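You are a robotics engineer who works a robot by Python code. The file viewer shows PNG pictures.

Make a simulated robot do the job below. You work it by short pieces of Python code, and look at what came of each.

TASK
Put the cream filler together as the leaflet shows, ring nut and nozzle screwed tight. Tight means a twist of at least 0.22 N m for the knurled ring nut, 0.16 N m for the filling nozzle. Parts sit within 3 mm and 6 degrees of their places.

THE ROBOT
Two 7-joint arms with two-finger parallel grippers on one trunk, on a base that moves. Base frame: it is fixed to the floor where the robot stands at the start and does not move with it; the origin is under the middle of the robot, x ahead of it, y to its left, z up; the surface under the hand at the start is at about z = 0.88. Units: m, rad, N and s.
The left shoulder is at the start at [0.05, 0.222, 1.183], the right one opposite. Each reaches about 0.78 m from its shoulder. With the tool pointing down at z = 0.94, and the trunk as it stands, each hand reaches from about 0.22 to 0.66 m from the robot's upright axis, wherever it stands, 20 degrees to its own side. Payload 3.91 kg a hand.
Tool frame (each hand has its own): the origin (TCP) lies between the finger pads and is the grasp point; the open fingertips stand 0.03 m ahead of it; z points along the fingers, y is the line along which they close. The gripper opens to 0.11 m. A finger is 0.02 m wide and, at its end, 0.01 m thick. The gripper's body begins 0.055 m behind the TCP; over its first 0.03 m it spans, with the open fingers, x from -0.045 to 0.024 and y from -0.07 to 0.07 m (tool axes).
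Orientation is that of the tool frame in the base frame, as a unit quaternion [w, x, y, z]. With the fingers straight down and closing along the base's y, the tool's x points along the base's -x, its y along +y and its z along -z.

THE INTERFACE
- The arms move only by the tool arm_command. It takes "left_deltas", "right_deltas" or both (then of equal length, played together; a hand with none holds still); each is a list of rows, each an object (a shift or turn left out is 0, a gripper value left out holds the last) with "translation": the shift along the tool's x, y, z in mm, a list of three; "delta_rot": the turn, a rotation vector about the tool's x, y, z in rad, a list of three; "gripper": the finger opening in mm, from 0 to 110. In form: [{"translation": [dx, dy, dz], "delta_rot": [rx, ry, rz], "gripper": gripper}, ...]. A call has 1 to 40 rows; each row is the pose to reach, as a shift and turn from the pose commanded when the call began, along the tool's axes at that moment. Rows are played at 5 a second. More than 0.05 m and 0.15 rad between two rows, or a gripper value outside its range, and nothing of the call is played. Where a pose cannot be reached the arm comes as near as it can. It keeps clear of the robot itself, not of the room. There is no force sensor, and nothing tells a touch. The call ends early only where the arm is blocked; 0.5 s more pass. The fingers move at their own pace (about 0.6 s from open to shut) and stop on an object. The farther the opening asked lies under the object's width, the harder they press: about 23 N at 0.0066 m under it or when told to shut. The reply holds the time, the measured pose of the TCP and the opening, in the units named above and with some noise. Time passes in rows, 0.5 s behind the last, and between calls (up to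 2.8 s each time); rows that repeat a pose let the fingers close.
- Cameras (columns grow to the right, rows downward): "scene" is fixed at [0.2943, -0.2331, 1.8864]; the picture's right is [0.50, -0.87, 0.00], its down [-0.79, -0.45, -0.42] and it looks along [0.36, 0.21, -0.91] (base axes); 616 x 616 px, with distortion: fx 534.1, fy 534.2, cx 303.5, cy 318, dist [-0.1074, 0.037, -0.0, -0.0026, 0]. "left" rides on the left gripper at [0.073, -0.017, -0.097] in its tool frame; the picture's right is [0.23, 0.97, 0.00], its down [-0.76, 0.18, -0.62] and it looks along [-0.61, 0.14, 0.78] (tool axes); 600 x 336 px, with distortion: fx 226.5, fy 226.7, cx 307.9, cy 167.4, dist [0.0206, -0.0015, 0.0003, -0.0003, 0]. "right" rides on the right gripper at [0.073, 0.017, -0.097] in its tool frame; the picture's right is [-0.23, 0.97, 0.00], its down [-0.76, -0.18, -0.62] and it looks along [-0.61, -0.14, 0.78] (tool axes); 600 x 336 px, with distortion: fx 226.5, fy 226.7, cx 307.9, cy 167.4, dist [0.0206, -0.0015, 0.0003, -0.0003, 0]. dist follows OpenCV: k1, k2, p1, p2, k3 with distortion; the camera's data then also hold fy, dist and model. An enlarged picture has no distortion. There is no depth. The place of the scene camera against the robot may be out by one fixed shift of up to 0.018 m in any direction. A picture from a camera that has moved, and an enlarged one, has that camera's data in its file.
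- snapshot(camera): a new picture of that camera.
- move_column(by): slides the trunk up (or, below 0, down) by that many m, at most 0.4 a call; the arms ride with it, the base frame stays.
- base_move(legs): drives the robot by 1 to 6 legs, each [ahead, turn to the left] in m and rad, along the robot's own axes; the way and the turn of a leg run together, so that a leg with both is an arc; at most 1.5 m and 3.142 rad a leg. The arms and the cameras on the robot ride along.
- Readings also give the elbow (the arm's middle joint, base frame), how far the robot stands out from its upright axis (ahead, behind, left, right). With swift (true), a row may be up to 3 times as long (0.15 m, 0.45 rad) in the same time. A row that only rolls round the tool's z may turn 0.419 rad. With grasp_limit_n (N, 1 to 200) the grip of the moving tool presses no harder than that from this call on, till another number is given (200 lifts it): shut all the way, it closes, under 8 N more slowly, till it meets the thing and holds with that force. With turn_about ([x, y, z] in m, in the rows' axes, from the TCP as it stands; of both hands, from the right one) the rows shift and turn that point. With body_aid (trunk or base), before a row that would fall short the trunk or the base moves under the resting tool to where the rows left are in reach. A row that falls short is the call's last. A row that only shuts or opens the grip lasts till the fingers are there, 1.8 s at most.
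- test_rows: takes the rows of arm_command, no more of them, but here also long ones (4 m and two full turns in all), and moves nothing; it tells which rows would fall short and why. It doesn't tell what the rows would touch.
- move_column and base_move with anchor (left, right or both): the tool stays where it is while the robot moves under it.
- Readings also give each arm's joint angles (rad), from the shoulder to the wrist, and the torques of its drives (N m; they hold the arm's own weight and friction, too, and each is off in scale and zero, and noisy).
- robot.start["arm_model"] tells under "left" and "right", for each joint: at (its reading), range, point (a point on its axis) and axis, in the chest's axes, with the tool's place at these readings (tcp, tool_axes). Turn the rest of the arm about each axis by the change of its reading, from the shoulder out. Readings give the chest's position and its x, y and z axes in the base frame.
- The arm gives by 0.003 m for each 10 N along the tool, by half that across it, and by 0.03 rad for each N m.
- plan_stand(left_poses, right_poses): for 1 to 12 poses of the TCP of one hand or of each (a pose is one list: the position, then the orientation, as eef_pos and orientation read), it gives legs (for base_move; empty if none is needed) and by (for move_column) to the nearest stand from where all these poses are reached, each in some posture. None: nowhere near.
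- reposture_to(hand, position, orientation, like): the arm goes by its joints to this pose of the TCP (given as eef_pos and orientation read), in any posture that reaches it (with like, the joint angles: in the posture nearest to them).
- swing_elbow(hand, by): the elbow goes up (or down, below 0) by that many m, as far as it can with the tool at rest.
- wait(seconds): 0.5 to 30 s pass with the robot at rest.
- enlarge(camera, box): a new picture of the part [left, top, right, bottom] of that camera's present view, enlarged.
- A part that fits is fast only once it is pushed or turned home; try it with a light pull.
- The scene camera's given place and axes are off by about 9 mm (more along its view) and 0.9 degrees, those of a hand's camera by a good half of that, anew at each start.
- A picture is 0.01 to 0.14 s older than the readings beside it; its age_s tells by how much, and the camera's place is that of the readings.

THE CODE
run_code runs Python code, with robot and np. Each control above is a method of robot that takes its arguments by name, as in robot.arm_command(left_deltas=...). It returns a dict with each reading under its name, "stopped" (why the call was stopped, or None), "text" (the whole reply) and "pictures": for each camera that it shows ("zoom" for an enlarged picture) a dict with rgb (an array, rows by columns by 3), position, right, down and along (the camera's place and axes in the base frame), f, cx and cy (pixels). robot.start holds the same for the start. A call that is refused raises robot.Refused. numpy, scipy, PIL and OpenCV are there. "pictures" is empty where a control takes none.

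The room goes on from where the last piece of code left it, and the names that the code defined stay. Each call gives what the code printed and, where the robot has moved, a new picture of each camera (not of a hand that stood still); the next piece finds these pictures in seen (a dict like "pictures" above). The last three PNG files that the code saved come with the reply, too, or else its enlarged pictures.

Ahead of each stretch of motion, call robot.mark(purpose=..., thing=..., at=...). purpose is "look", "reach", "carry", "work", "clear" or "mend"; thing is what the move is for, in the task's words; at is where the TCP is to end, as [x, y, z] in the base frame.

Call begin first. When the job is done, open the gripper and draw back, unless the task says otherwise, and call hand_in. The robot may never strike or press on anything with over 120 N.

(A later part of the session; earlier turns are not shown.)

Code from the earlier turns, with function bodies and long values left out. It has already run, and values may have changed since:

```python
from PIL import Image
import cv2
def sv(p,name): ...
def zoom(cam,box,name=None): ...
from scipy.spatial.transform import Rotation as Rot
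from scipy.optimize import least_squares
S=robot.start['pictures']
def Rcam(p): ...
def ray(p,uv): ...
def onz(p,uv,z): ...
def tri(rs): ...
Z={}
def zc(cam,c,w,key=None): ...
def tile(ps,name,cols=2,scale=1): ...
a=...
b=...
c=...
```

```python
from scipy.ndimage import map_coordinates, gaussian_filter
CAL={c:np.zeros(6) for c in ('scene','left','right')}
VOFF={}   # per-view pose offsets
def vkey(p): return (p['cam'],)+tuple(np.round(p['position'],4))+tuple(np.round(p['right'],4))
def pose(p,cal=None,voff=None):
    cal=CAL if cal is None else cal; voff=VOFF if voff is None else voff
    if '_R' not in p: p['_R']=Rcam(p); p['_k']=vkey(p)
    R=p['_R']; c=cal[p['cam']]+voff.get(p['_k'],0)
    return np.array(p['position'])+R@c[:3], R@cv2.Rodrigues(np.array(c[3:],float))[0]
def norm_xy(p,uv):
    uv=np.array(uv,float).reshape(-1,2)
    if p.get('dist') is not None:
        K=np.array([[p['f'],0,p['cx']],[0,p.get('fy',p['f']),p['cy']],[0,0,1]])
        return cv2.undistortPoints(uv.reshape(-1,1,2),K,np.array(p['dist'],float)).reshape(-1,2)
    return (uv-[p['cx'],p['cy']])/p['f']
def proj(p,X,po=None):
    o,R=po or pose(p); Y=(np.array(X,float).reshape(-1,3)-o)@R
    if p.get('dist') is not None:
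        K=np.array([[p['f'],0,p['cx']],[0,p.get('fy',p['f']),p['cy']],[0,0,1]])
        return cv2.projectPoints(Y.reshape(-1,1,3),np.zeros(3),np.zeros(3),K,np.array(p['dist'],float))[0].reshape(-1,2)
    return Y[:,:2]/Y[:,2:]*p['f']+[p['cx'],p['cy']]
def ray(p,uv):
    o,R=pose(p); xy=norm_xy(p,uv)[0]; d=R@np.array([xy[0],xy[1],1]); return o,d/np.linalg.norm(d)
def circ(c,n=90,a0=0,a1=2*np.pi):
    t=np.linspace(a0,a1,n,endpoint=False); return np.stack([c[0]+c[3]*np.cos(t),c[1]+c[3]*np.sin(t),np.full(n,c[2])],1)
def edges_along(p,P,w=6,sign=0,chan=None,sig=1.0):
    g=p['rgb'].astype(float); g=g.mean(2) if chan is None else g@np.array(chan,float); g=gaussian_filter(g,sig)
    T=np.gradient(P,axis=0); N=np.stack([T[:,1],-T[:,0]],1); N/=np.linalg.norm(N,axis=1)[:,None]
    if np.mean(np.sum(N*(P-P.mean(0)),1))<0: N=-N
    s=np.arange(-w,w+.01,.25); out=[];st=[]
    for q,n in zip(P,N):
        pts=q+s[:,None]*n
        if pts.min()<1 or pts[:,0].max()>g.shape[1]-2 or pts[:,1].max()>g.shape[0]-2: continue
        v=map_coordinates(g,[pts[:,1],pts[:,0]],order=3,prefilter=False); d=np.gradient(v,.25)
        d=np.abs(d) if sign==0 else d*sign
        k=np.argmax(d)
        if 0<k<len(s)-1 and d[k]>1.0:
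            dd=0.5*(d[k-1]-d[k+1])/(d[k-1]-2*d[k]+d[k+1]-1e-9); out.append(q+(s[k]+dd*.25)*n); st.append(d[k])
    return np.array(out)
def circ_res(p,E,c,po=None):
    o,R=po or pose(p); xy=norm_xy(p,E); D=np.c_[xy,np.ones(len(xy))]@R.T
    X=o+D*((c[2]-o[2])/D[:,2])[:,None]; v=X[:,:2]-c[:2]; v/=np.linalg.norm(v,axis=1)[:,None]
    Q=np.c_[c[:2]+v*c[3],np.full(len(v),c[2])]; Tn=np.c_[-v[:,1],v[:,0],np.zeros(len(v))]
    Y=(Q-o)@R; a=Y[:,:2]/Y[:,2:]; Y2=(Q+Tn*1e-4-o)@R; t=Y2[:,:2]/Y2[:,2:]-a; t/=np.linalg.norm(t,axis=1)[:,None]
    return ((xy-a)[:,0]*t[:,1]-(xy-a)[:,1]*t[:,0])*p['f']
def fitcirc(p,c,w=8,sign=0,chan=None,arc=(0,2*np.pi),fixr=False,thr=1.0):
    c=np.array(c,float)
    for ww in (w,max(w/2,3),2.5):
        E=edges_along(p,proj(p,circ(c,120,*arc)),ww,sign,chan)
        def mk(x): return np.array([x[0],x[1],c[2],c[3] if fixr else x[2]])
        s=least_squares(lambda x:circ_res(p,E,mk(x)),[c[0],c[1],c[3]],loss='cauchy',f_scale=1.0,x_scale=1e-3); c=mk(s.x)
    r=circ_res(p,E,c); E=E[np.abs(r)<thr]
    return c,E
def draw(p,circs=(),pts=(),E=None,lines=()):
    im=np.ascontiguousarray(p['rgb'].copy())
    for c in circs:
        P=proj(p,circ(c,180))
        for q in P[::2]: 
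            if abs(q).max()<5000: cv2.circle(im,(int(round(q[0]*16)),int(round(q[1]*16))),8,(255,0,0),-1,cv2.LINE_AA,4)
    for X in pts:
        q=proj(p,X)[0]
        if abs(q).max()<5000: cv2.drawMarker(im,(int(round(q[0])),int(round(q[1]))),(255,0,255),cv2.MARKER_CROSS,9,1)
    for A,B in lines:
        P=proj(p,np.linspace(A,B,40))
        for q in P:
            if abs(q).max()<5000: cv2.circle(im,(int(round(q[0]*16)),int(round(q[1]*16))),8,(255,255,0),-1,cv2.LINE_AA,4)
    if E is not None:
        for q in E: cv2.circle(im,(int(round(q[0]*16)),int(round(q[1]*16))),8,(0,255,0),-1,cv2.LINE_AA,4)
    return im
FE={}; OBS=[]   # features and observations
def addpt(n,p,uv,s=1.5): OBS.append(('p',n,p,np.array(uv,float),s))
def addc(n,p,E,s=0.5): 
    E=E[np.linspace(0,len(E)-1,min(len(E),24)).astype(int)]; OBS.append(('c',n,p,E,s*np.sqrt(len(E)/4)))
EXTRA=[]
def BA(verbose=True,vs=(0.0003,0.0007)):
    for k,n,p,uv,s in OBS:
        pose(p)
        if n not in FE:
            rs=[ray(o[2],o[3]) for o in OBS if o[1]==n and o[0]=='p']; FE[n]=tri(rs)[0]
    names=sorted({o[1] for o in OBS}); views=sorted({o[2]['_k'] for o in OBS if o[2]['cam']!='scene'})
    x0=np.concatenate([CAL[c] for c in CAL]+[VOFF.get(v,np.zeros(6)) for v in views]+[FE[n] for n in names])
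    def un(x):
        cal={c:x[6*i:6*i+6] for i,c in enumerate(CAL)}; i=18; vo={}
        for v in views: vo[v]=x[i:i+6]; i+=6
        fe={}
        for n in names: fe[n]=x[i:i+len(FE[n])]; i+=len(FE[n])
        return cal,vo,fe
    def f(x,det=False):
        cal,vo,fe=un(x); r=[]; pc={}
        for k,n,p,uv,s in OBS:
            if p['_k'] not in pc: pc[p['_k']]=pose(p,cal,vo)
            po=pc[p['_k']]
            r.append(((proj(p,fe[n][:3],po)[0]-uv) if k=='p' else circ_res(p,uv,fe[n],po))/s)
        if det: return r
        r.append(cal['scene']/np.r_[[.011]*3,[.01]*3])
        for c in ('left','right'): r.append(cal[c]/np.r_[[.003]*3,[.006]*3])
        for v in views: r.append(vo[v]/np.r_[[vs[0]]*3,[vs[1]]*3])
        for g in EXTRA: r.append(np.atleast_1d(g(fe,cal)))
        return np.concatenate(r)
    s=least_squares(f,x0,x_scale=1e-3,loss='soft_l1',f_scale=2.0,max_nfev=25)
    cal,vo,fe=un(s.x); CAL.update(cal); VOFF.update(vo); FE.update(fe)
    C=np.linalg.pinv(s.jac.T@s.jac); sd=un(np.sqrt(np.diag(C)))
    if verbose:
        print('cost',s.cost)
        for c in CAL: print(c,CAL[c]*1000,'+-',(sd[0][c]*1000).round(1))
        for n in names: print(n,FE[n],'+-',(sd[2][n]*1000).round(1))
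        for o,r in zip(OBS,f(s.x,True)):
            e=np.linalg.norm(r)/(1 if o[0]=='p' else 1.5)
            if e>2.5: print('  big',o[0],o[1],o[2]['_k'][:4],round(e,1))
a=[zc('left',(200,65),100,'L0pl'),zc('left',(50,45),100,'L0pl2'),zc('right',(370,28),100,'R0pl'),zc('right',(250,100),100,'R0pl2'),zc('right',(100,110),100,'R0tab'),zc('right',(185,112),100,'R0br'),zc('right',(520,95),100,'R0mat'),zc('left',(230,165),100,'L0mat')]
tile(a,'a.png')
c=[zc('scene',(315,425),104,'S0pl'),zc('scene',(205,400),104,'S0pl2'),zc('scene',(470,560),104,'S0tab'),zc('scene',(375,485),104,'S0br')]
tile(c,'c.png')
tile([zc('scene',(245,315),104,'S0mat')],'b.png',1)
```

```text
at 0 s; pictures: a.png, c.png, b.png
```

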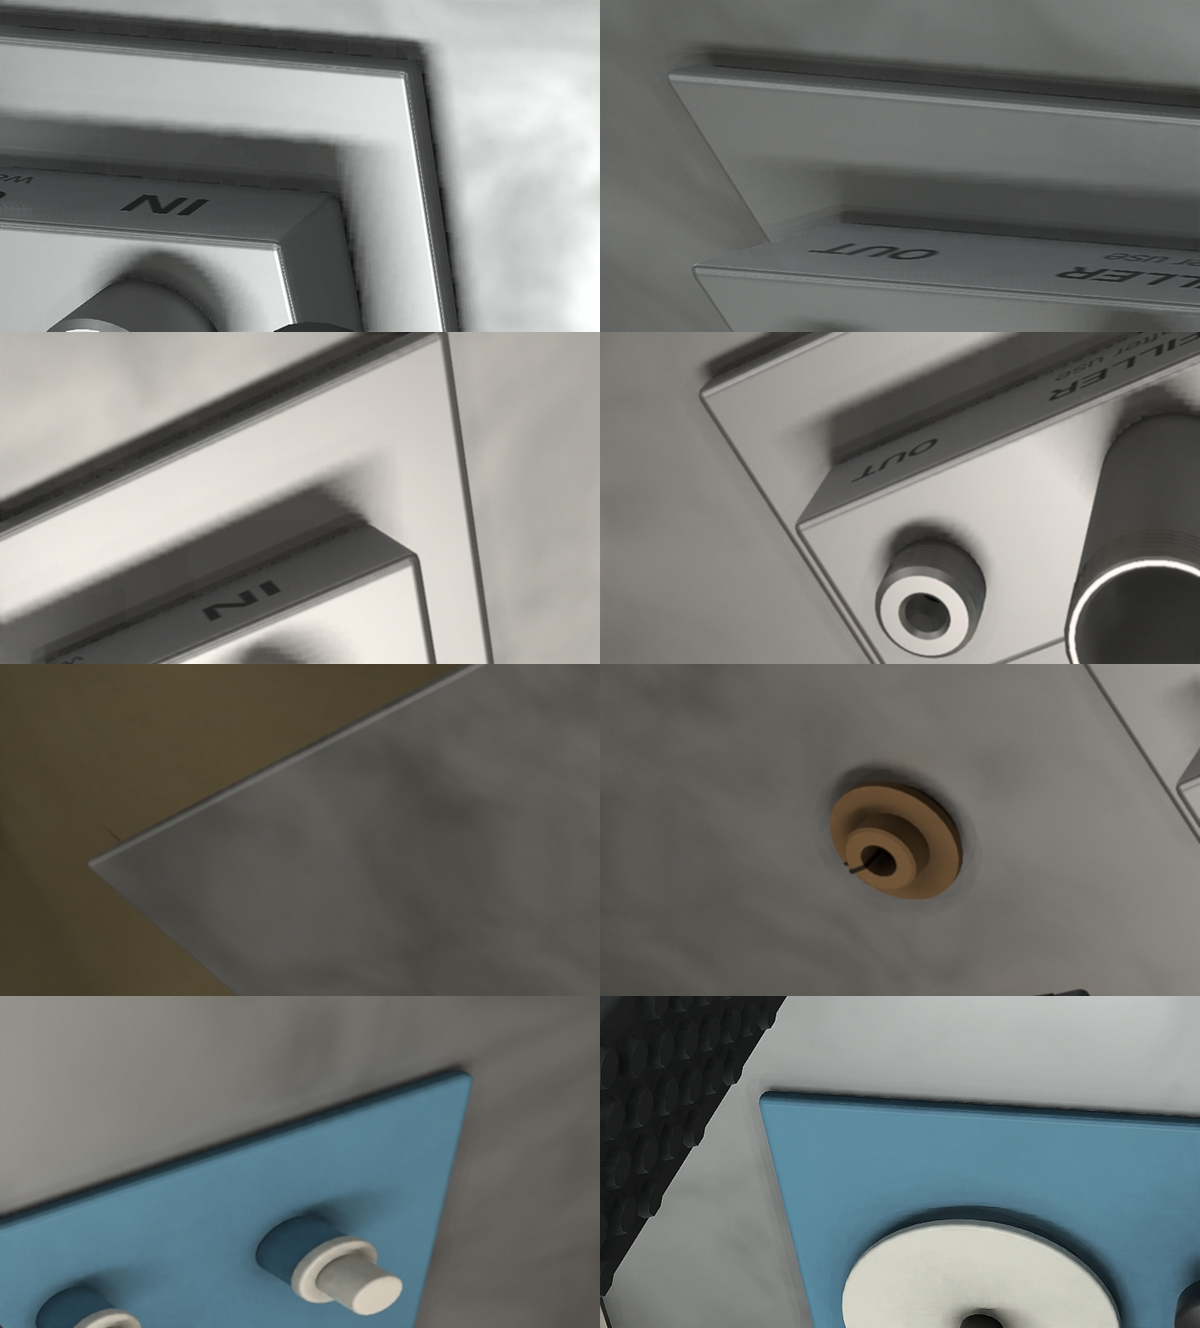

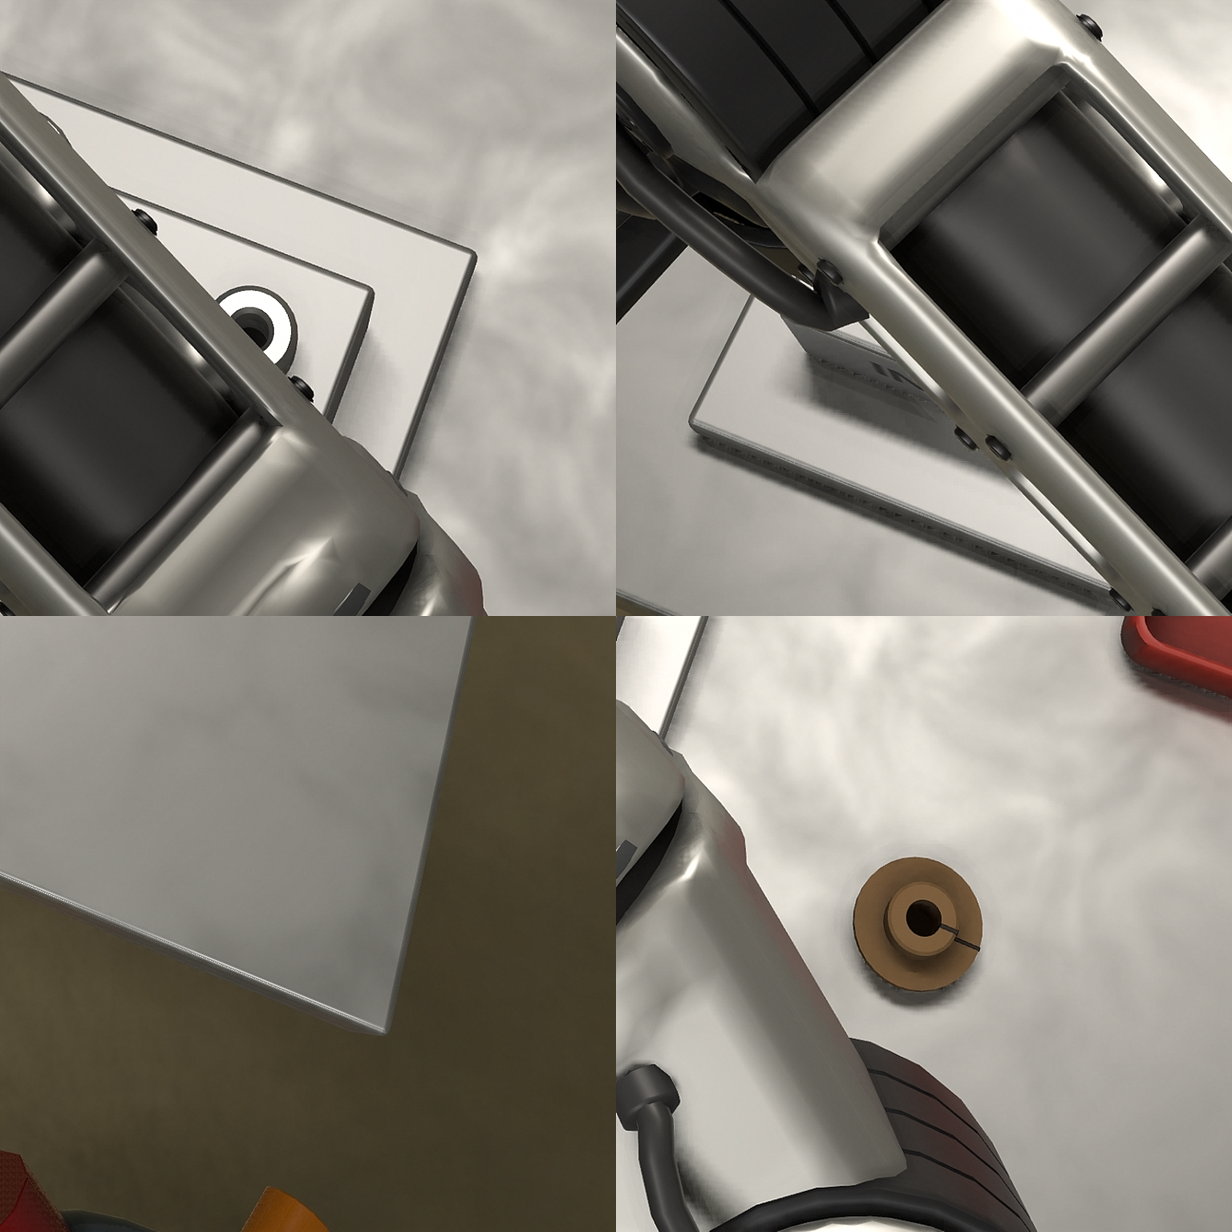

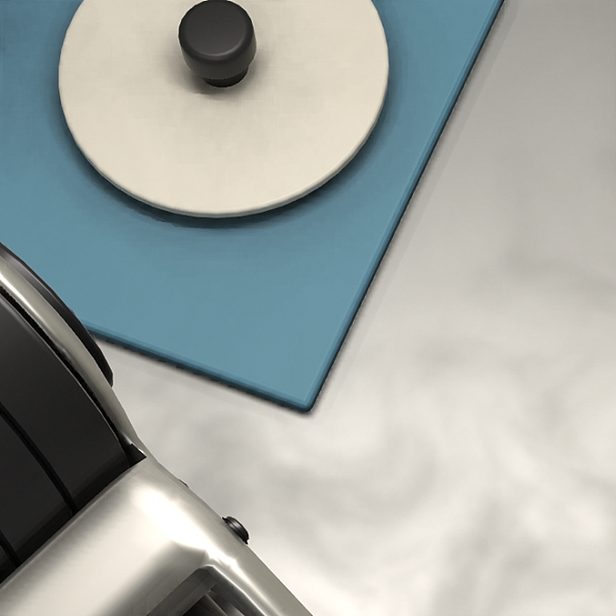

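```python
OBS.clear(); FE.clear()
A=lambda n,k,uv,s=1.5: addpt(n,Z[k],uv,s)
A('v1p','L0v',(406,151));A('v1p','R0v',(421,155));A('v1p','S0v',(147,333))
A('v2p','L0v',(236.5,140));A('v2p','R0v',(203,221));A('v2p','S0v',(314,392))
A('bluep','L0v',(334,281));A('bluep','S0v',(331,165))
A('matNL','L0v',(524,11),2.5);A('matNL','S0v',(20,434),2.5);A('matNL','R0mat',(469,79),2.5)
A('matNR','R0lid',(53,35),2.5);A('matNR','L0mat',(162,103),2.5);A('matNR','S0mat',(309,405),2.5)
A('INp','L0in',(283,184));A('INp','R0in',(306,202))
A('OUTp','L0cyl',(203,107));A('OUTp','R0cyl',(160,178));A('OUTp','S0pl',(252,330),3)
A('cylp','L0cyl',(265,240),4);A('cylp','R0cyl',(394,203),3)
A('plNL','L0pl',(409,72),2.5);A('plNL','R0pl',(443,3),3);A('plNL','S0pl2',(76,423),2.5)
A('plNR','L0pl2',(70,75),2.5);A('plNR','R0pl2',(102,64),2.5)
A('plFR','R0cyl',(156,295),2.5);A('plFR','S0pl',(474,254),2.5)
A('blNL','L0pl',(279,244),2.5);A('blNL','R0pl',(414,224),2.5)
A('blNR','L0pl2',(94,269),2.5);A('blNR','R0pl2',(199,195),2.5)
A('blFR','R0cyl',(143,259),2.5);A('blFR','S0pl',(372,290),2.5)
A('tabNR','R0tab',(90,199),2.5);A('tabNR','S0tab',(387,415),2.5)
A('brown','R0br',(279,197));A('brown','S0br',(307,302))
BA()
```

```text
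cost 8.692099716739783
scene [ 4.9788  8.8297  1.5854 -3.705   5.6632 -2.3927] +- [7.1 6.4 8.4 6.2 6.4 4.7]
left [ 0.3714  0.1883  1.3511 -4.7755  7.2924 -2.6648] +- [2.8 2.4 2.3 5.  5.6 4.2]
right [-0.1502  0.3392 -1.3974  3.9415 -6.2951  1.6461] +- [2.5 2.4 2.4 5.2 5.1 4.1]
INp [0.4451 0.0442 0.9734] +- [3.3 2.8 5.3]
OUTp [ 0.4747 -0.1463  0.9618] +- [3.9 4.3 6. ]
blFR [ 0.5085 -0.1694  0.9408] +- [4.3 4.5 6.5]
blNL [0.4094 0.078  0.9421] +- [3.1 2.8 5.7]
blNR [ 0.4488 -0.1772  0.9437] +- [3.8 4.9 6.7]
bluep [0.6973 0.3204 0.9144] +- [6.6 4.8 7.1]
brown [ 0.4609 -0.298   0.9077] +- [4.  6.  6.8]
cylp [ 0.462  -0.0707  1.0343] +- [3.5 3.4 4.9]
matNL [0.5568 0.3659 0.8865] +- [5.2 5.4 7.8]
matNR [0.6022 0.0671 0.8872] +- [5.3 3.3 7.1]
plFR [ 0.5453 -0.1888  0.8963] +- [4.8 4.9 7.2]
plNL [0.3723 0.098  0.895 ] +- [3.  2.9 6.5]
plNR [ 0.4192 -0.208   0.8972] +- [3.7 5.5 7.6]
tabNR [ 0.414  -0.5407  0.8815] +- [4.3 9.3 7.9]
v1p [0.6016 0.327  0.9281] +- [5.4 4.7 6.7]
v2p [0.6116 0.2619 0.9281] +- [5.4 4.  6.5]
at 0 s; pictures: none, as the robot has not moved
```

```python
def zat(p,uv,xy):
    o,d=ray(p,uv); t=((np.array(xy[:2])-o[:2])@d[:2])/(d[:2]@d[:2]); X=o+t*d; return X[2],np.linalg.norm(X[:2]-xy[:2])
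def circ_from(p,uvs,z):
    P=np.array([onz(p,u,z)[:2] for u in uvs]); A_=np.c_[2*P,np.ones(len(P))]; s=np.linalg.lstsq(A_,(P**2).sum(1),rcond=None)[0]
    return np.array([s[0],s[1],z,np.sqrt(s[2]+s[0]**2+s[1]**2)])
zm=0.886
p=Z['S0nut']
nb=circ_from(p,[(178,295),(205,332),(245,341),(290,328),(318,290)],zm);print('nut bottom',nb, zat(p,(243,247),nb))
for z in (0.905,0.91): print(circ_from(p,[(173,248),(243,188),(315,245),(245,304)],z), circ_from(p,[(212,247),(243,222),(273,247),(243,271)],z))
nz=circ_from(p,[(360,375),(380,405),(410,413),(445,400),(460,368)],zm);print('noz bottom',nz, 'tip',zat(p,(397,199),nz))
p=Z['S0hop']
hb=circ_from(p,[(350,507),(375,507),(400,497),(420,478),(428,455)],zm);print('hop bottom',hb,zat(p,(293,200),hb))
for z in (1.0,1.02,1.04): print(circ_from(p,[(128,208),(293,72),(457,190),(290,329)],z))
p=Z['S0v']
pb=circ_from(p,[(440,230),(462,256),(490,262),(520,250),(535,215)],zm);print('pist bottom',pb,'head top',zat(p,(482,193),pb),'rod top',zat(Z['S0hop'],(302,438),pb))
vb=circ_from(p,[(313,452),(335,465),(355,458),(363,440)],zm);print('v2 holder',vb, 'collar',zat(p,(325,413),FE['v2p']))
print('v2 top',circ_from(p,[(295,392),(314,377),(333,392),(314,408)],0.928), 'collar',circ_from(p,[(295,416),(325,442),(355,412)],0.908))
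print('blue', circ_from(p,[(304,165),(331,142),(359,165),(331,189)],0.9144),circ_from(p,[(317,165),(331,153),(345,165),(331,177)],0.9144), zat(p,(339,185),FE['bluep']),circ_from(p,[(284,186),(339,139),(394,183),(339,232)],0.898))
p=Z['S0lid']
for z in (0.89,0.9): print('lid',circ_from(p,[(120,343),(290,193),(448,328),(278,481)],z))
print('lid tri',tri([ray(Z['S0lid'],(276,296)),ray(Z['L0lid'],(284,257))]))
print('knob tri',tri([ray(Z['S0v'],(404,322)),ray(Z['L0v'],(209,194))]))
print('pist head',tri([ray(Z['S0v'],(482,193)),ray(Z['L0v'],(207,285))]))
for n,k,c in (('IN','R0in',[*FE['INp'],.0165]),('OUT','R0cyl',[*FE['OUTp'],.012]),('cyl','R0cyl',[*FE['cylp'],.02])):
    c2,E=fitcirc(Z[k],c,w=8,sign=-1); print(n,c2,len(E))
for n,k,c in (('INi','R0in',[*FE['INp'],.007]),('OUTi','R0cyl',[*FE['OUTp'],.007]),('cyli','R0cyl',[*FE['cylp'],.018])):
    c2,E=fitcirc(Z[k],c,w=8,sign=1); print(n,c2,len(E))
```

```text
nut bottom [0.8377 0.2189 0.886  0.0273] (np.float64(0.9083096770526172), np.float64(0.00035163340791250283))
[0.8406 0.2203 0.905  0.0268] [0.8399 0.2205 0.905  0.0114]
[0.8378 0.2179 0.91   0.0266] [0.8371 0.2181 0.91   0.0113]
noz bottom [0.8344 0.1441 0.886  0.019 ] tip (np.float64(0.992063895496061), np.float64(0.0005292524827870563))
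hop bottom [0.7983 0.3296 0.886  0.0244] (np.float64(1.0348433012724105), np.float64(0.0014883468217642877))
[0.8212 0.3528 1.     0.0596]
[0.8092 0.3393 1.02   0.0583]
[0.7971 0.3258 1.04   0.0569]
pist bottom [0.7184 0.2708 0.886  0.0179] head top (np.float64(0.9048956061793703), np.float64(0.0012053265868041277)) rod top (np.float64(1.030857884240775), np.float64(0.0018359892256459643))
v2 holder [0.613  0.2642 0.886  0.0093] collar (np.float64(0.9124165329571738), np.float64(0.00037803331062643435))
v2 top [0.6115 0.2618 0.928  0.0065] collar [0.6125 0.2633 0.908  0.0107]
blue [0.6972 0.32   0.9144 0.0102] [0.6973 0.3202 0.9144 0.0052] (np.float64(0.9007172925189783), np.float64(2.9249929465824165e-05)) [0.6984 0.3219 0.898  0.0206]
lid [0.6976 0.1637 0.89   0.0591]
lid [0.6935 0.1596 0.9    0.0585]
lid tri (array([0.6945, 0.1602, 0.9259]), [np.float64(0.00041484454330634435), np.float64(0.00041484454330614214)])
knob tri (array([0.6556, 0.2576, 0.9154]), [np.float64(0.00010989398823398308), np.float64(0.00010989398823393079)])
pist head (array([0.7167, 0.2669, 0.911 ]), [np.float64(0.00011012300244354872), np.float64(0.00011012300244355816)])
IN [0.4451 0.0441 0.9734 0.0162] 120
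OUT [ 0.4749 -0.1464  0.9618  0.0122] 120
cyl [ 0.4626 -0.0709  1.0343  0.0202] 120
INi [0.4451 0.0441 0.9734 0.0072] 120
OUTi [ 0.475  -0.1464  0.9618  0.0072] 120
cyli [ 0.4627 -0.0709  1.0343  0.0189] 120
at 0 s; pictures: none, as the robot has not moved
```

```python
def Rdown(yaw,tilt=0):
    # yaw: heading of the tool's -x (away from the camera side); tilt>0 points the fingers toward that heading
    R0=np.array([[-1,0,0],[0,1,0],[0,0,-1.]])
    return Rot.from_euler('z',yaw).as_matrix()@Rot.from_euler('y',-tilt).as_matrix()@R0
def quat(R): q=Rot.from_matrix(R).as_quat(); return [q[3],q[0],q[1],q[2]]
def Rq(q): return Rot.from_quat([q[1],q[2],q[3],q[0]]).as_matrix()
def P7(p,R): return [float(v) for v in list(p)+quat(R)]
D=np.radians
far=[P7([0.838,0.219,0.92],Rdown(0)),P7([0.834,0.144,0.93],Rdown(0)),P7([0.79,0.275,1.03],Rdown(0))]
near=[P7([0.445,0.044,1.0],Rdown(0)),P7([0.475,-0.146,0.98],Rdown(0)),P7([0.4626,-0.071,1.15],Rdown(0))]
mid=[P7([0.6016,0.327,0.93],Rdown(0)),P7([0.697,0.32,0.92],Rdown(0)),P7([0.718,0.27,1.02],Rdown(0))]
for nm,ps in (('far',far),('near',near),('mid',mid),('all',far+near+mid),('nm',near+mid)):
    try:
        r=robot.plan_stand(left_poses=ps); print(nm,r['text'])
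    except Exception as e: print(nm,e)
r=robot.plan_stand(left_poses=far+mid,right_poses=near); print(r['text'])
r=robot.plan_stand(right_poses=far[:2]+near); print(r['text'])
print(r.keys())
```

```text
far legs: [[0.0, 0.321], [0.2372, 0.0], [0.0, -0.845]]
by: -0.2
near legs: [[0.0, -1.571], [0.075, 0.0], [0.0, 1.309]]
by: 0.0
mid legs: [[0.15, 0.0], [0.0, -0.262]]
by: 0.0
all legs: [[0.0, 0.785], [0.2121, 0.0], [0.0, -1.833]]
by: -0.2
nm legs: [[0.0, 0.785], [0.1061, 0.0], [0.0, -1.309]]
by: 0.0
legs: [[0.0, 0.464], [0.1677, 0.0], [0.0, -0.988]]
by: -0.2
legs: [[0.0, 0.983], [0.2704, 0.0], [0.0, 0.065]]
by: -0.2
dict_keys(['stopped', 'text', 'legs', 'by', 'pictures'])
at 0 s; pictures: scene
```

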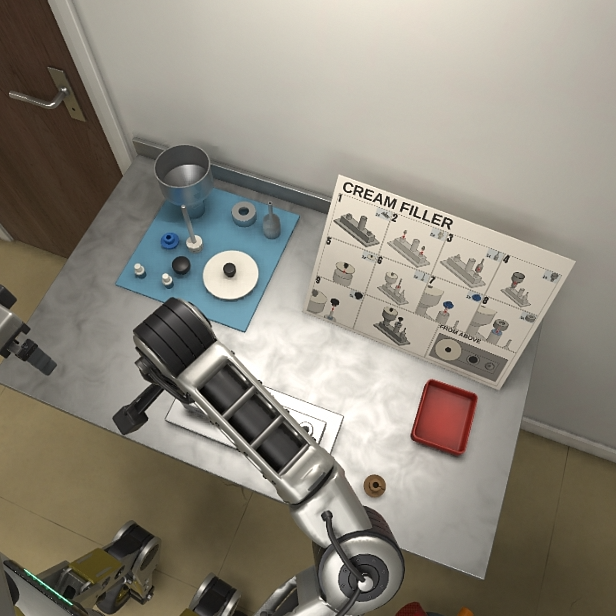

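```python
Sc=dict(S['scene']);Sc['cam']='scene'
zoom('scene',[0,480,136,616],'a.png'); zoom('scene',[90,500,290,616],'b.png')
for z in (0.9,1.1,1.2,1.3,1.4):
    print(z,[onz(Sc,uv,z)[:2] for uv in ((5,560),(82,610),(27,575),(73,603))])
for z in (0.4,0.5,0.6):
    print(z,[onz(Sc,uv,z)[:2] for uv in ((135,522),(160,543),(215,577),(240,595))])
for z in (0.6,0.7,0.8):
    print(z,[onz(Sc,uv,z)[:2] for uv in ((100,548),(125,562),(73,565),(97,582))])
AM=robot.start['arm_model']
def FK(h,q,allp=False):
    m=AM[h]; R=np.eye(3); t=np.zeros(3); pts=[]; axs=[]
    for i in range(7):
        a=np.array(m['axis'][i]);a=a/np.linalg.norm(a); p=np.array(m['point'][i])
        pts.append(R@p+t); axs.append(R@a)
        Ri=cv2.Rodrigues(a*(q[i]-m['at'][i]))[0]
        t=t+R@(p-Ri@p); R=R@Ri
    X=R@np.array(m['tcp'])+t; Rt=R@np.array(m['tool_axes']).T
    return (X,Rt,np.array(pts),np.array(axs)) if allp else (X,Rt)
def IK(h,X,Rt,q0,it=200,wnull=0.0):
    q=np.array(q0,float); rg=np.array(AM[h]['range'])
    for _ in range(it):
        x,R,pts,axs=FK(h,q,True)
        e=np.r_[X-x,0.3*cv2.Rodrigues(Rt@R.T)[0].ravel()]
        if np.linalg.norm(e)<1e-4: break
        J=np.r_[np.cross(axs,x-pts).T,0.3*axs.T]
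        free=np.ones(7,bool)
        for _k in range(3):
            Jf=J*free; dq=Jf.T@np.linalg.solve(Jf@Jf.T+1e-4*np.eye(6),e)
            bad=((q<=rg[:,0]+.02)&(dq<0))|((q>=rg[:,1]-.02)&(dq>0))
            if not bad.any(): break
            free&=~bad
        dq*=min(1,0.25/(np.abs(dq).max()+1e-9)); q=np.clip(q+dq,rg[:,0]+.02,rg[:,1]-.02)
    return q,np.linalg.norm(e)
def tochest(X,R,st):
    Rb=Rot.from_euler('z',st[2]).as_matrix(); return Rb.T@(np.array(X)-[st[0],st[1],st[3]]),Rb.T@R
print(FK('left',robot.start['left_joint angles']))
```

```text
0.9 [array([0.0238, 0.1942]), array([0.0327, 0.0293]), array([0.0258, 0.145 ]), array([0.0332, 0.049 ])]
1.1 [array([0.0781, 0.1055]), array([ 0.0852, -0.0258]), array([0.0797, 0.0663]), array([ 0.0857, -0.0101])]
1.2 [array([0.1053, 0.0612]), array([ 0.1115, -0.0534]), array([0.1067, 0.027 ]), array([ 0.1119, -0.0397])]
1.3 [array([0.1325, 0.0168]), array([ 0.1378, -0.0809]), array([ 0.1336, -0.0124]), array([ 0.1381, -0.0692])]
1.4 [array([ 0.1596, -0.0276]), array([ 0.164 , -0.1085]), array([ 0.1606, -0.0517]), array([ 0.1643, -0.0988])]
0.4 [array([0.1451, 0.1777]), array([0.1362, 0.09  ]), array([ 0.1402, -0.0789]), array([ 0.1364, -0.1566])]
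0.5 [array([0.1549, 0.1494]), array([0.1466, 0.0676]), array([ 0.1503, -0.0898]), array([ 0.1468, -0.1623])]
0.6 [array([0.1647, 0.1211]), array([0.157 , 0.0453]), array([ 0.1605, -0.1008]), array([ 0.1572, -0.168 ])]
0.6 [array([0.0775, 0.1562]), array([0.0832, 0.0895]), array([0.0166, 0.1867]), array([0.0168, 0.1183])]
0.7 [array([0.0941, 0.1252]), array([0.0994, 0.0637]), array([0.038 , 0.1533]), array([0.0382, 0.0903])]
0.8 [array([0.1108, 0.0942]), array([0.1155, 0.0379]), array([0.0593, 0.1199]), array([0.0595, 0.0622])]
(array([0.3283, 0.2353, 0.0307]), array([[-1.    , -0.0003,  0.0021],
       [-0.0003,  1.    , -0.0005],
       [-0.0021, -0.0005, -1.    ]]))
at 0 s; pictures: a.png, b.png
```

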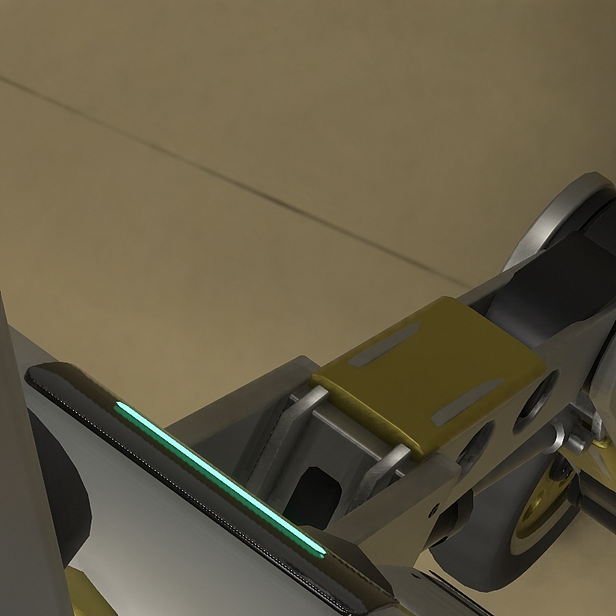

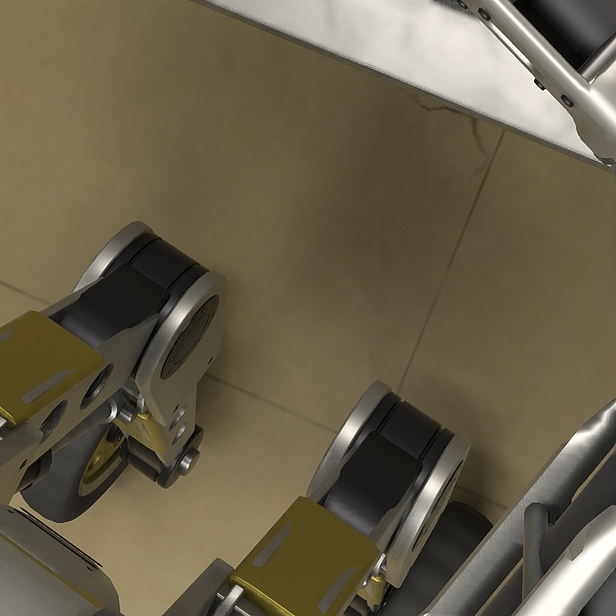

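```python
th=D(8.7); U=np.array([np.cos(th),np.sin(th),0]); V=np.array([-np.sin(th),np.cos(th),0])
def endof(legs,s=(0,0,0)):
    x,y,h=s
    for a,t in legs:
        if abs(t)<1e-6: x+=a*np.cos(h);y+=a*np.sin(h)
        else: x+=a/t*(np.sin(h+t)-np.sin(h)); y-=a/t*(np.cos(h+t)-np.cos(h)); h+=t
    return x,y,h
for ps in ([[0.80,0.15,1.0]],[[0.85,0.15,1.0]],[[0.85,0.15,1.15]],[[0.9,0.15,1.0]],[[0.95,0.0,1.0]],[[1.05,0.0,1.0]],[[1.2,0.0,1.0]],[[0.838,0.219,0.92]],[[0.834,0.144,0.94]],[[0.85,0.15,1.25]],[[0.75,0.15,1.3]]):
    r=robot.plan_stand(left_poses=[P7(p,Rdown(0)) for p in ps])
    if r.get('legs') is None: print(ps,r['text']); continue
    x,y,h=endof(r['legs']); print(ps,np.round([x,y],3),'u',round(x*U[0]+y*U[1],3),'rel',round(np.degrees(h-th)),r['by'])
print(tri([ray(Sc,(418,612)),ray(dict(S['right'],cam='right'),(127,25))]))
```

```text
[[0.8, 0.15, 1.0]] [0.225 0.   ] u 0.222 rel -39 -0.2
[[0.85, 0.15, 1.0]] [0.225 0.   ] u 0.222 rel -69 -0.2
[[0.85, 0.15, 1.15]] [0.225 0.   ] u 0.222 rel -69 -0.2
[[0.9, 0.15, 1.0]] [0.225 0.   ] u 0.222 rel -69 -0.2
[[0.95, 0.0, 1.0]] [ 0.225 -0.075] u 0.211 rel -69 -0.2
[[1.05, 0.0, 1.0]] legs: None
by: None
[[1.2, 0.0, 1.0]] legs: None
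by: None
[[0.838, 0.219, 0.92]] [0.225 0.075] u 0.234 rel -39 -0.2
[[0.834, 0.144, 0.94]] [0.225 0.   ] u 0.222 rel -39 -0.2
[[0.85, 0.15, 1.25]] [0.525 0.675] u 0.621 rel -99 0.0
[[0.75, 0.15, 1.3]] [ 0.15  -0.075] u 0.137 rel -39 0.0
(array([ 0.3075, -0.5293,  0.5625]), [np.float64(0.011173585294182628), np.float64(0.011173585294182657)])
at 0 s; pictures: scene
```

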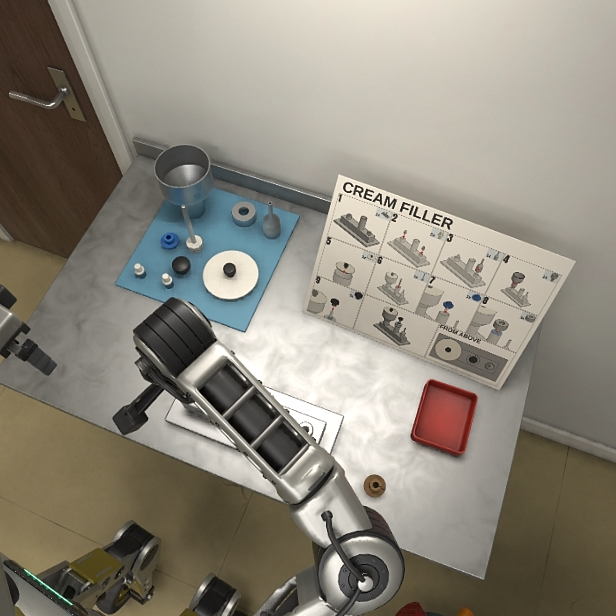

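```python
legs=[[0.10,0.42],[0.04,-0.945]]
e=endof(legs,(0.001,0.0014,0.002)); print(e,np.degrees(e[2]),e[0]*U[0]+e[1]*U[1])
st=[e[0],e[1],e[2],1.1835]
q=np.array(robot.start['left_joint angles'])
seq=[('v2',[.6116,.262,.95],10),('OUT',[.475,-.146,1.02],10),('v1',[.6016,.327,.95],15),('IN',[.445,.044,1.03],10),('noz',[.834,.144,.942],30),('noz up',[.834,.144,1.05],30),('OUT',[.475,-.146,1.1],90),('hop',[.79,.275,1.04],30),('IN hi',[.437,.1,1.16],10),('lid',[.6945,.16,.935],20),('INlid',[.445,.044,1.17],10),('pist',[.718,.27,1.03],20),('cyl',[.4626,-.071,1.2],10),('nut',[.838,.219,.92],30)]
for n,X,yw in seq:
    x,R=tochest(X,Rdown(D(yw)),st); q,er=IK('left',x,R,q); _,_,pts,_=FK('left',q,True)
    Rb=Rot.from_euler('z',st[2]).as_matrix()
    print(n,q.round(2),round(er,4),'elbow',(Rb@pts[3]+[st[0],st[1],st[3]]).round(2),'d',np.linalg.norm(pts[5]-pts[1]).round(3))
for i in range(2):
    r=robot.snapshot(camera='left'); print(r['text'],r['pictures']['left']['position'],list(r.keys()))
```

```text
(np.float64(0.1365232754331264), np.float64(0.020342394818073595), -0.5229999999999999) -29.96569268534205 0.13802943049871816
v2 [ 0.31  1.9  -0.7   2.08 -1.46  1.11 -2.13] 0.0 elbow [0.42 0.44 1.27] d 0.332
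OUT [ 1.27  0.29 -1.16  1.86 -1.77  1.95 -0.97] 0.0 elbow [0.57 0.11 1.11] d 0.382
v1 [ 0.79  1.97 -1.18  2.03 -1.46  1.14 -2.26] 0.0 elbow [0.38 0.46 1.26] d 0.343
IN [ 1.12  0.85 -0.92  2.49 -1.49  1.99 -0.88] 0.0091 elbow [0.56 0.28 1.1 ] d 0.225
noz [ 1.19  0.81 -0.93  0.88 -2.    1.66 -2.13] 0.0 elbow [0.57 0.26 1.11] d 0.547
noz up [ 1.41  0.81 -0.93  0.87 -2.01  1.88 -2.14] 0.0 elbow [0.58 0.26 1.16] d 0.548
OUT [ 1.52  0.29 -1.16  1.8  -1.53  1.97  0.46] 0.0 elbow [0.58 0.1  1.18] d 0.396
hop [ 1.31  1.24 -1.03  1.18 -1.77  1.81 -2.2 ] 0.0 elbow [0.53 0.37 1.16] d 0.509
IN hi [ 1.88  1.12 -1.06  2.44 -0.85  1.93 -0.95] 0.0 elbow [0.54 0.35 1.24] d 0.238
lid [ 1.28  1.3  -1.42  1.74 -1.67  1.46 -1.83] 0.0001 elbow [0.51 0.38 1.16] d 0.409
INlid [ 1.83  0.87 -1.07  2.3  -0.95  1.94 -0.85] 0.0 elbow [0.57 0.28 1.25] d 0.275
pist [ 1.39  1.49 -1.26  1.6  -1.58  1.7  -2.16] 0.0 elbow [0.48 0.42 1.18] d 0.436
cyl [ 1.95  0.51 -1.26  1.9  -1.08  1.9  -0.92] 0.0 elbow [0.57 0.18 1.29] d 0.373
nut [ 1.37  0.98 -1.49  0.82 -1.6   1.44 -2.25] 0.0001 elbow [0.56 0.3  1.15] d 0.553
taken [0.2553 0.2188 1.3104] ['stopped', 'text', 'taken', 'pictures']
taken [0.2553 0.2188 1.3104] ['stopped', 'text', 'taken', 'pictures']
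at 0 s; pictures: none, as the robot has not moved
```

```python
legs=[[0.05,0.95],[0.075,0.0],[0.04,-1.475]]
for legs in ([[0.04,0.80],[0.085,0.0],[0.04,-1.325]],):
    e=endof(legs,(0.001,0.0014,0.002)); print(e,np.degrees(e[2]),e[0]*U[0]+e[1]*U[1],e[0]*V[0]+e[1]*V[1])
st=[e[0],e[1],e[2],1.1835]
def IKe(h,X,R,q,st,ez):
    # IK with the elbow height drawn toward ez
    rg=np.array(AM[h]['range']); x,Rt=tochest(X,R,st)
    def f(q):
        a,B,pts,_=FK(h,q,True); return np.r_[(a-x)*100,30*cv2.Rodrigues(Rt@B.T)[0].ravel(),(pts[3][2]+st[3]-ez)*1]
    s=least_squares(f,np.clip(q,rg[:,0]+.031,rg[:,1]-.031),bounds=(rg[:,0]+.03,rg[:,1]-.03)); return s.x,np.linalg.norm(s.fun[:3])/100
q=np.array(robot.start['left_joint angles'])
seq[3]=('IN',[.445,.044,1.0],10)
for n,X,yw in seq:
    q,er=IKe('left',X,Rdown(D(yw)),q,st,1.3); _,_,pts,_=FK('left',q,True)
    Rb=Rot.from_euler('z',st[2]).as_matrix()
    print(n,q.round(2),round(er,4),'elbow',(Rb@pts[3]+[st[0],st[1],st[3]]).round(2),'d',np.linalg.norm(pts[5]-pts[1]).round(3))
```

```text
(np.float64(0.13271214223502592), np.float64(0.0828938508960033), -0.5229999999999999) -29.96569268534205 0.14372373318458775 0.06186591737349414
v2 [-0.29  2.02 -0.15  2.09 -1.38  0.97 -1.95] 0.0 elbow [0.47 0.46 1.3 ] d 0.328
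OUT [-1.12  2.54  1.22  2.04 -1.29  1.14 -1.11] 0.1051 elbow [0.57 0.27 1.29] d 0.341
v1 [-1.12  1.33  1.04  2.1  -1.71  1.54 -2.05] 0.0 elbow [0.39 0.53 1.15] d 0.327
IN [-1.02  2.5   1.04  2.36 -1.37  1.14 -0.88] 0.0 elbow [0.56 0.28 1.31] d 0.26
noz [-1.12  2.54  0.37  1.08 -0.69  1.   -2.1 ] 0.03 elbow [0.57 0.28 1.27] d 0.523
noz up [-1.12  2.54  0.65  0.83 -0.85  1.38 -2.12] 0.0058 elbow [0.57 0.27 1.28] d 0.552
OUT [-1.12  2.54  1.42  1.97 -1.2   1.33  0.28] 0.0967 elbow [0.56 0.27 1.29] d 0.358
hop [-1.12  2.02  1.04  1.2  -1.35  1.53 -2.07] 0.0 elbow [0.53 0.41 1.24] d 0.506
IN hi [-0.8   2.22  1.48  2.32 -0.88  1.64 -1.04] 0.0 elbow [0.52 0.37 1.32] d 0.27
lid [-0.93  2.34  0.38  1.68 -1.1   0.9  -1.83] 0.0 elbow [0.55 0.34 1.3 ] d 0.421
INlid [-1.02  2.42  1.66  2.15 -0.97  1.71 -0.95] 0.0 elbow [0.55 0.31 1.31] d 0.314
pist [-0.52  2.04  0.28  1.62 -1.17  1.28 -2.09] 0.0 elbow [0.49 0.44 1.29] d 0.433
cyl [-0.98  2.54  1.57  1.91 -1.    1.6  -1.1 ] 0.0538 elbow [0.55 0.28 1.33] d 0.371
nut [-1.12  2.54  0.1   1.04 -0.43  0.92 -2.36] 0.0237 elbow [0.57 0.28 1.27] d 0.528
at 0 s; pictures: none, as the robot has not moved
```

```python
legs=[[0.04,0.80],[0.08,0.0],[0.04,-1.325]]
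robot.mark(purpose="reach",thing="valve",at=[0.612,0.262,0.945])
r=robot.base_move(legs=legs); print(r['text']); LAST=r
```

```text
time_s: 6.7
left_eef_pos: [0.5311, 0.1249, 1.2125]
left_orientation: [0.0, 0.253, 0.967, 0.0]
left_finger_gap: 0.1103
left_joint angles: [-0.182, 2.374, 0.644, 1.979, -0.714, 1.534, -2.403]
left_joint torques: [6.51, 5.17, 4.28, -3.88, -0.03, 0.05, 0.02]
left_elbow: [0.4305, 0.3931, 1.3991]
right_eef_pos: [0.4614, -0.1483, 1.2078]
right_orientation: [0.0, 0.254, 0.967, 0.0]
right_finger_gap: 0.1098
right_joint angles: [1.892, 0.288, -1.267, 1.522, -1.258, 1.965, -1.796]
right_joint torques: [11.26, -0.7, 5.6, -0.55, -0.02, 0.01, -0.07]
right_elbow: [0.2672, -0.3277, 1.2781]
trunk travel left (down, up): [-0.425, 0.057]
robot x, y, heading: [0.1281, 0.0781, -0.514]
stands out: [0.447, 0.293, 0.494, 0.355]
chest position: [0.1291, 0.0812, 1.1828]
chest axes: [[0.8715, -0.4904, -0.0001], [0.4904, 0.8715, 0.0001], [0.0, -0.0002, 1.0]]
at 7 s; pictures: scene, right, left
```

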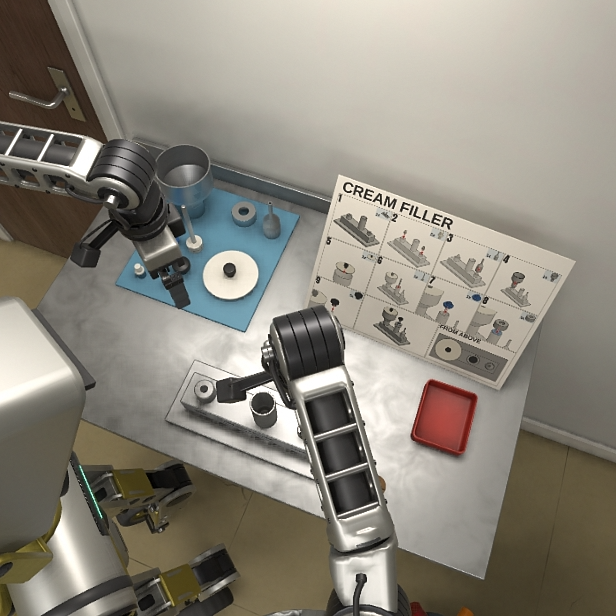

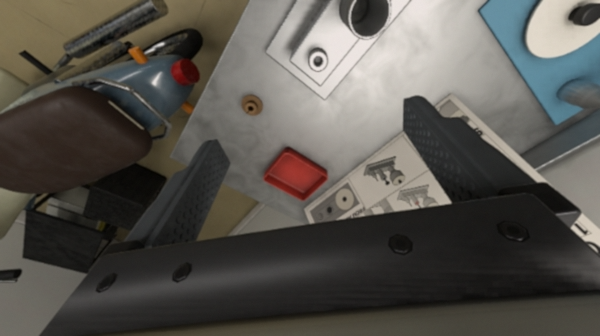

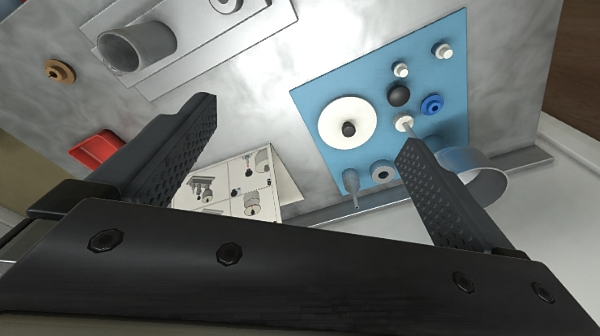

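```python
def cur(cam):
    p=robot.snapshot(camera=cam)['pictures'][cam]; p['cam']=cam; return p
def zat3(cam,X,w=None,key=None,base=None):
    b=base or cur(cam); q=proj(b,np.array(X)[:3])[0]
    return zc(cam,q,w or (104 if cam=='scene' else 100),key)
FE['nutp']=np.array([.8385,.2188,.9083]);FE['nozp']=np.array([.8344,.1441,.992]);FE['lidp']=np.array([.6945,.1602,.9259])
l=cur('left');rr=cur('right');s=cur('scene')
a=[zat3('left',(FE['v1p']+FE['v2p'])/2,key='L1v',base=l),zat3('left',(FE['bluep']+[.7,.26,.91])/2,key='L1b',base=l),zat3('left',(FE['nutp']+FE['nozp'])/2,key='L1n',base=l),zat3('left',FE['lidp'],key='L1lid',base=l),
   zat3('left',FE['cylp'],key='L1cyl',base=l),zat3('left',FE['brown'],key='L1br',base=l),zc('left',(470,175),110,'L1hop'),zat3('left',FE['INp'],key='L1in',base=l)]
tile(a,'a.png')
b=[zat3('right',FE['OUTp'],key='R1out',base=rr),zat3('right',FE['brown'],key='R1br',base=rr),zat3('right',FE['cylp'],key='R1cyl',base=rr),zc('right',(550,50),130,'R1lid')]
tile(b,'b.png')
c=[zat3('scene',(FE['INp']+FE['cylp'])/2,110,key='S1in',base=s),zc('scene',(135,230),170,'S1hand'),zc('scene',(265,375),130,'S1rh')]
tile(c,'c.png')
```

```text
at 7 s; pictures: a.png, b.png, c.png
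```

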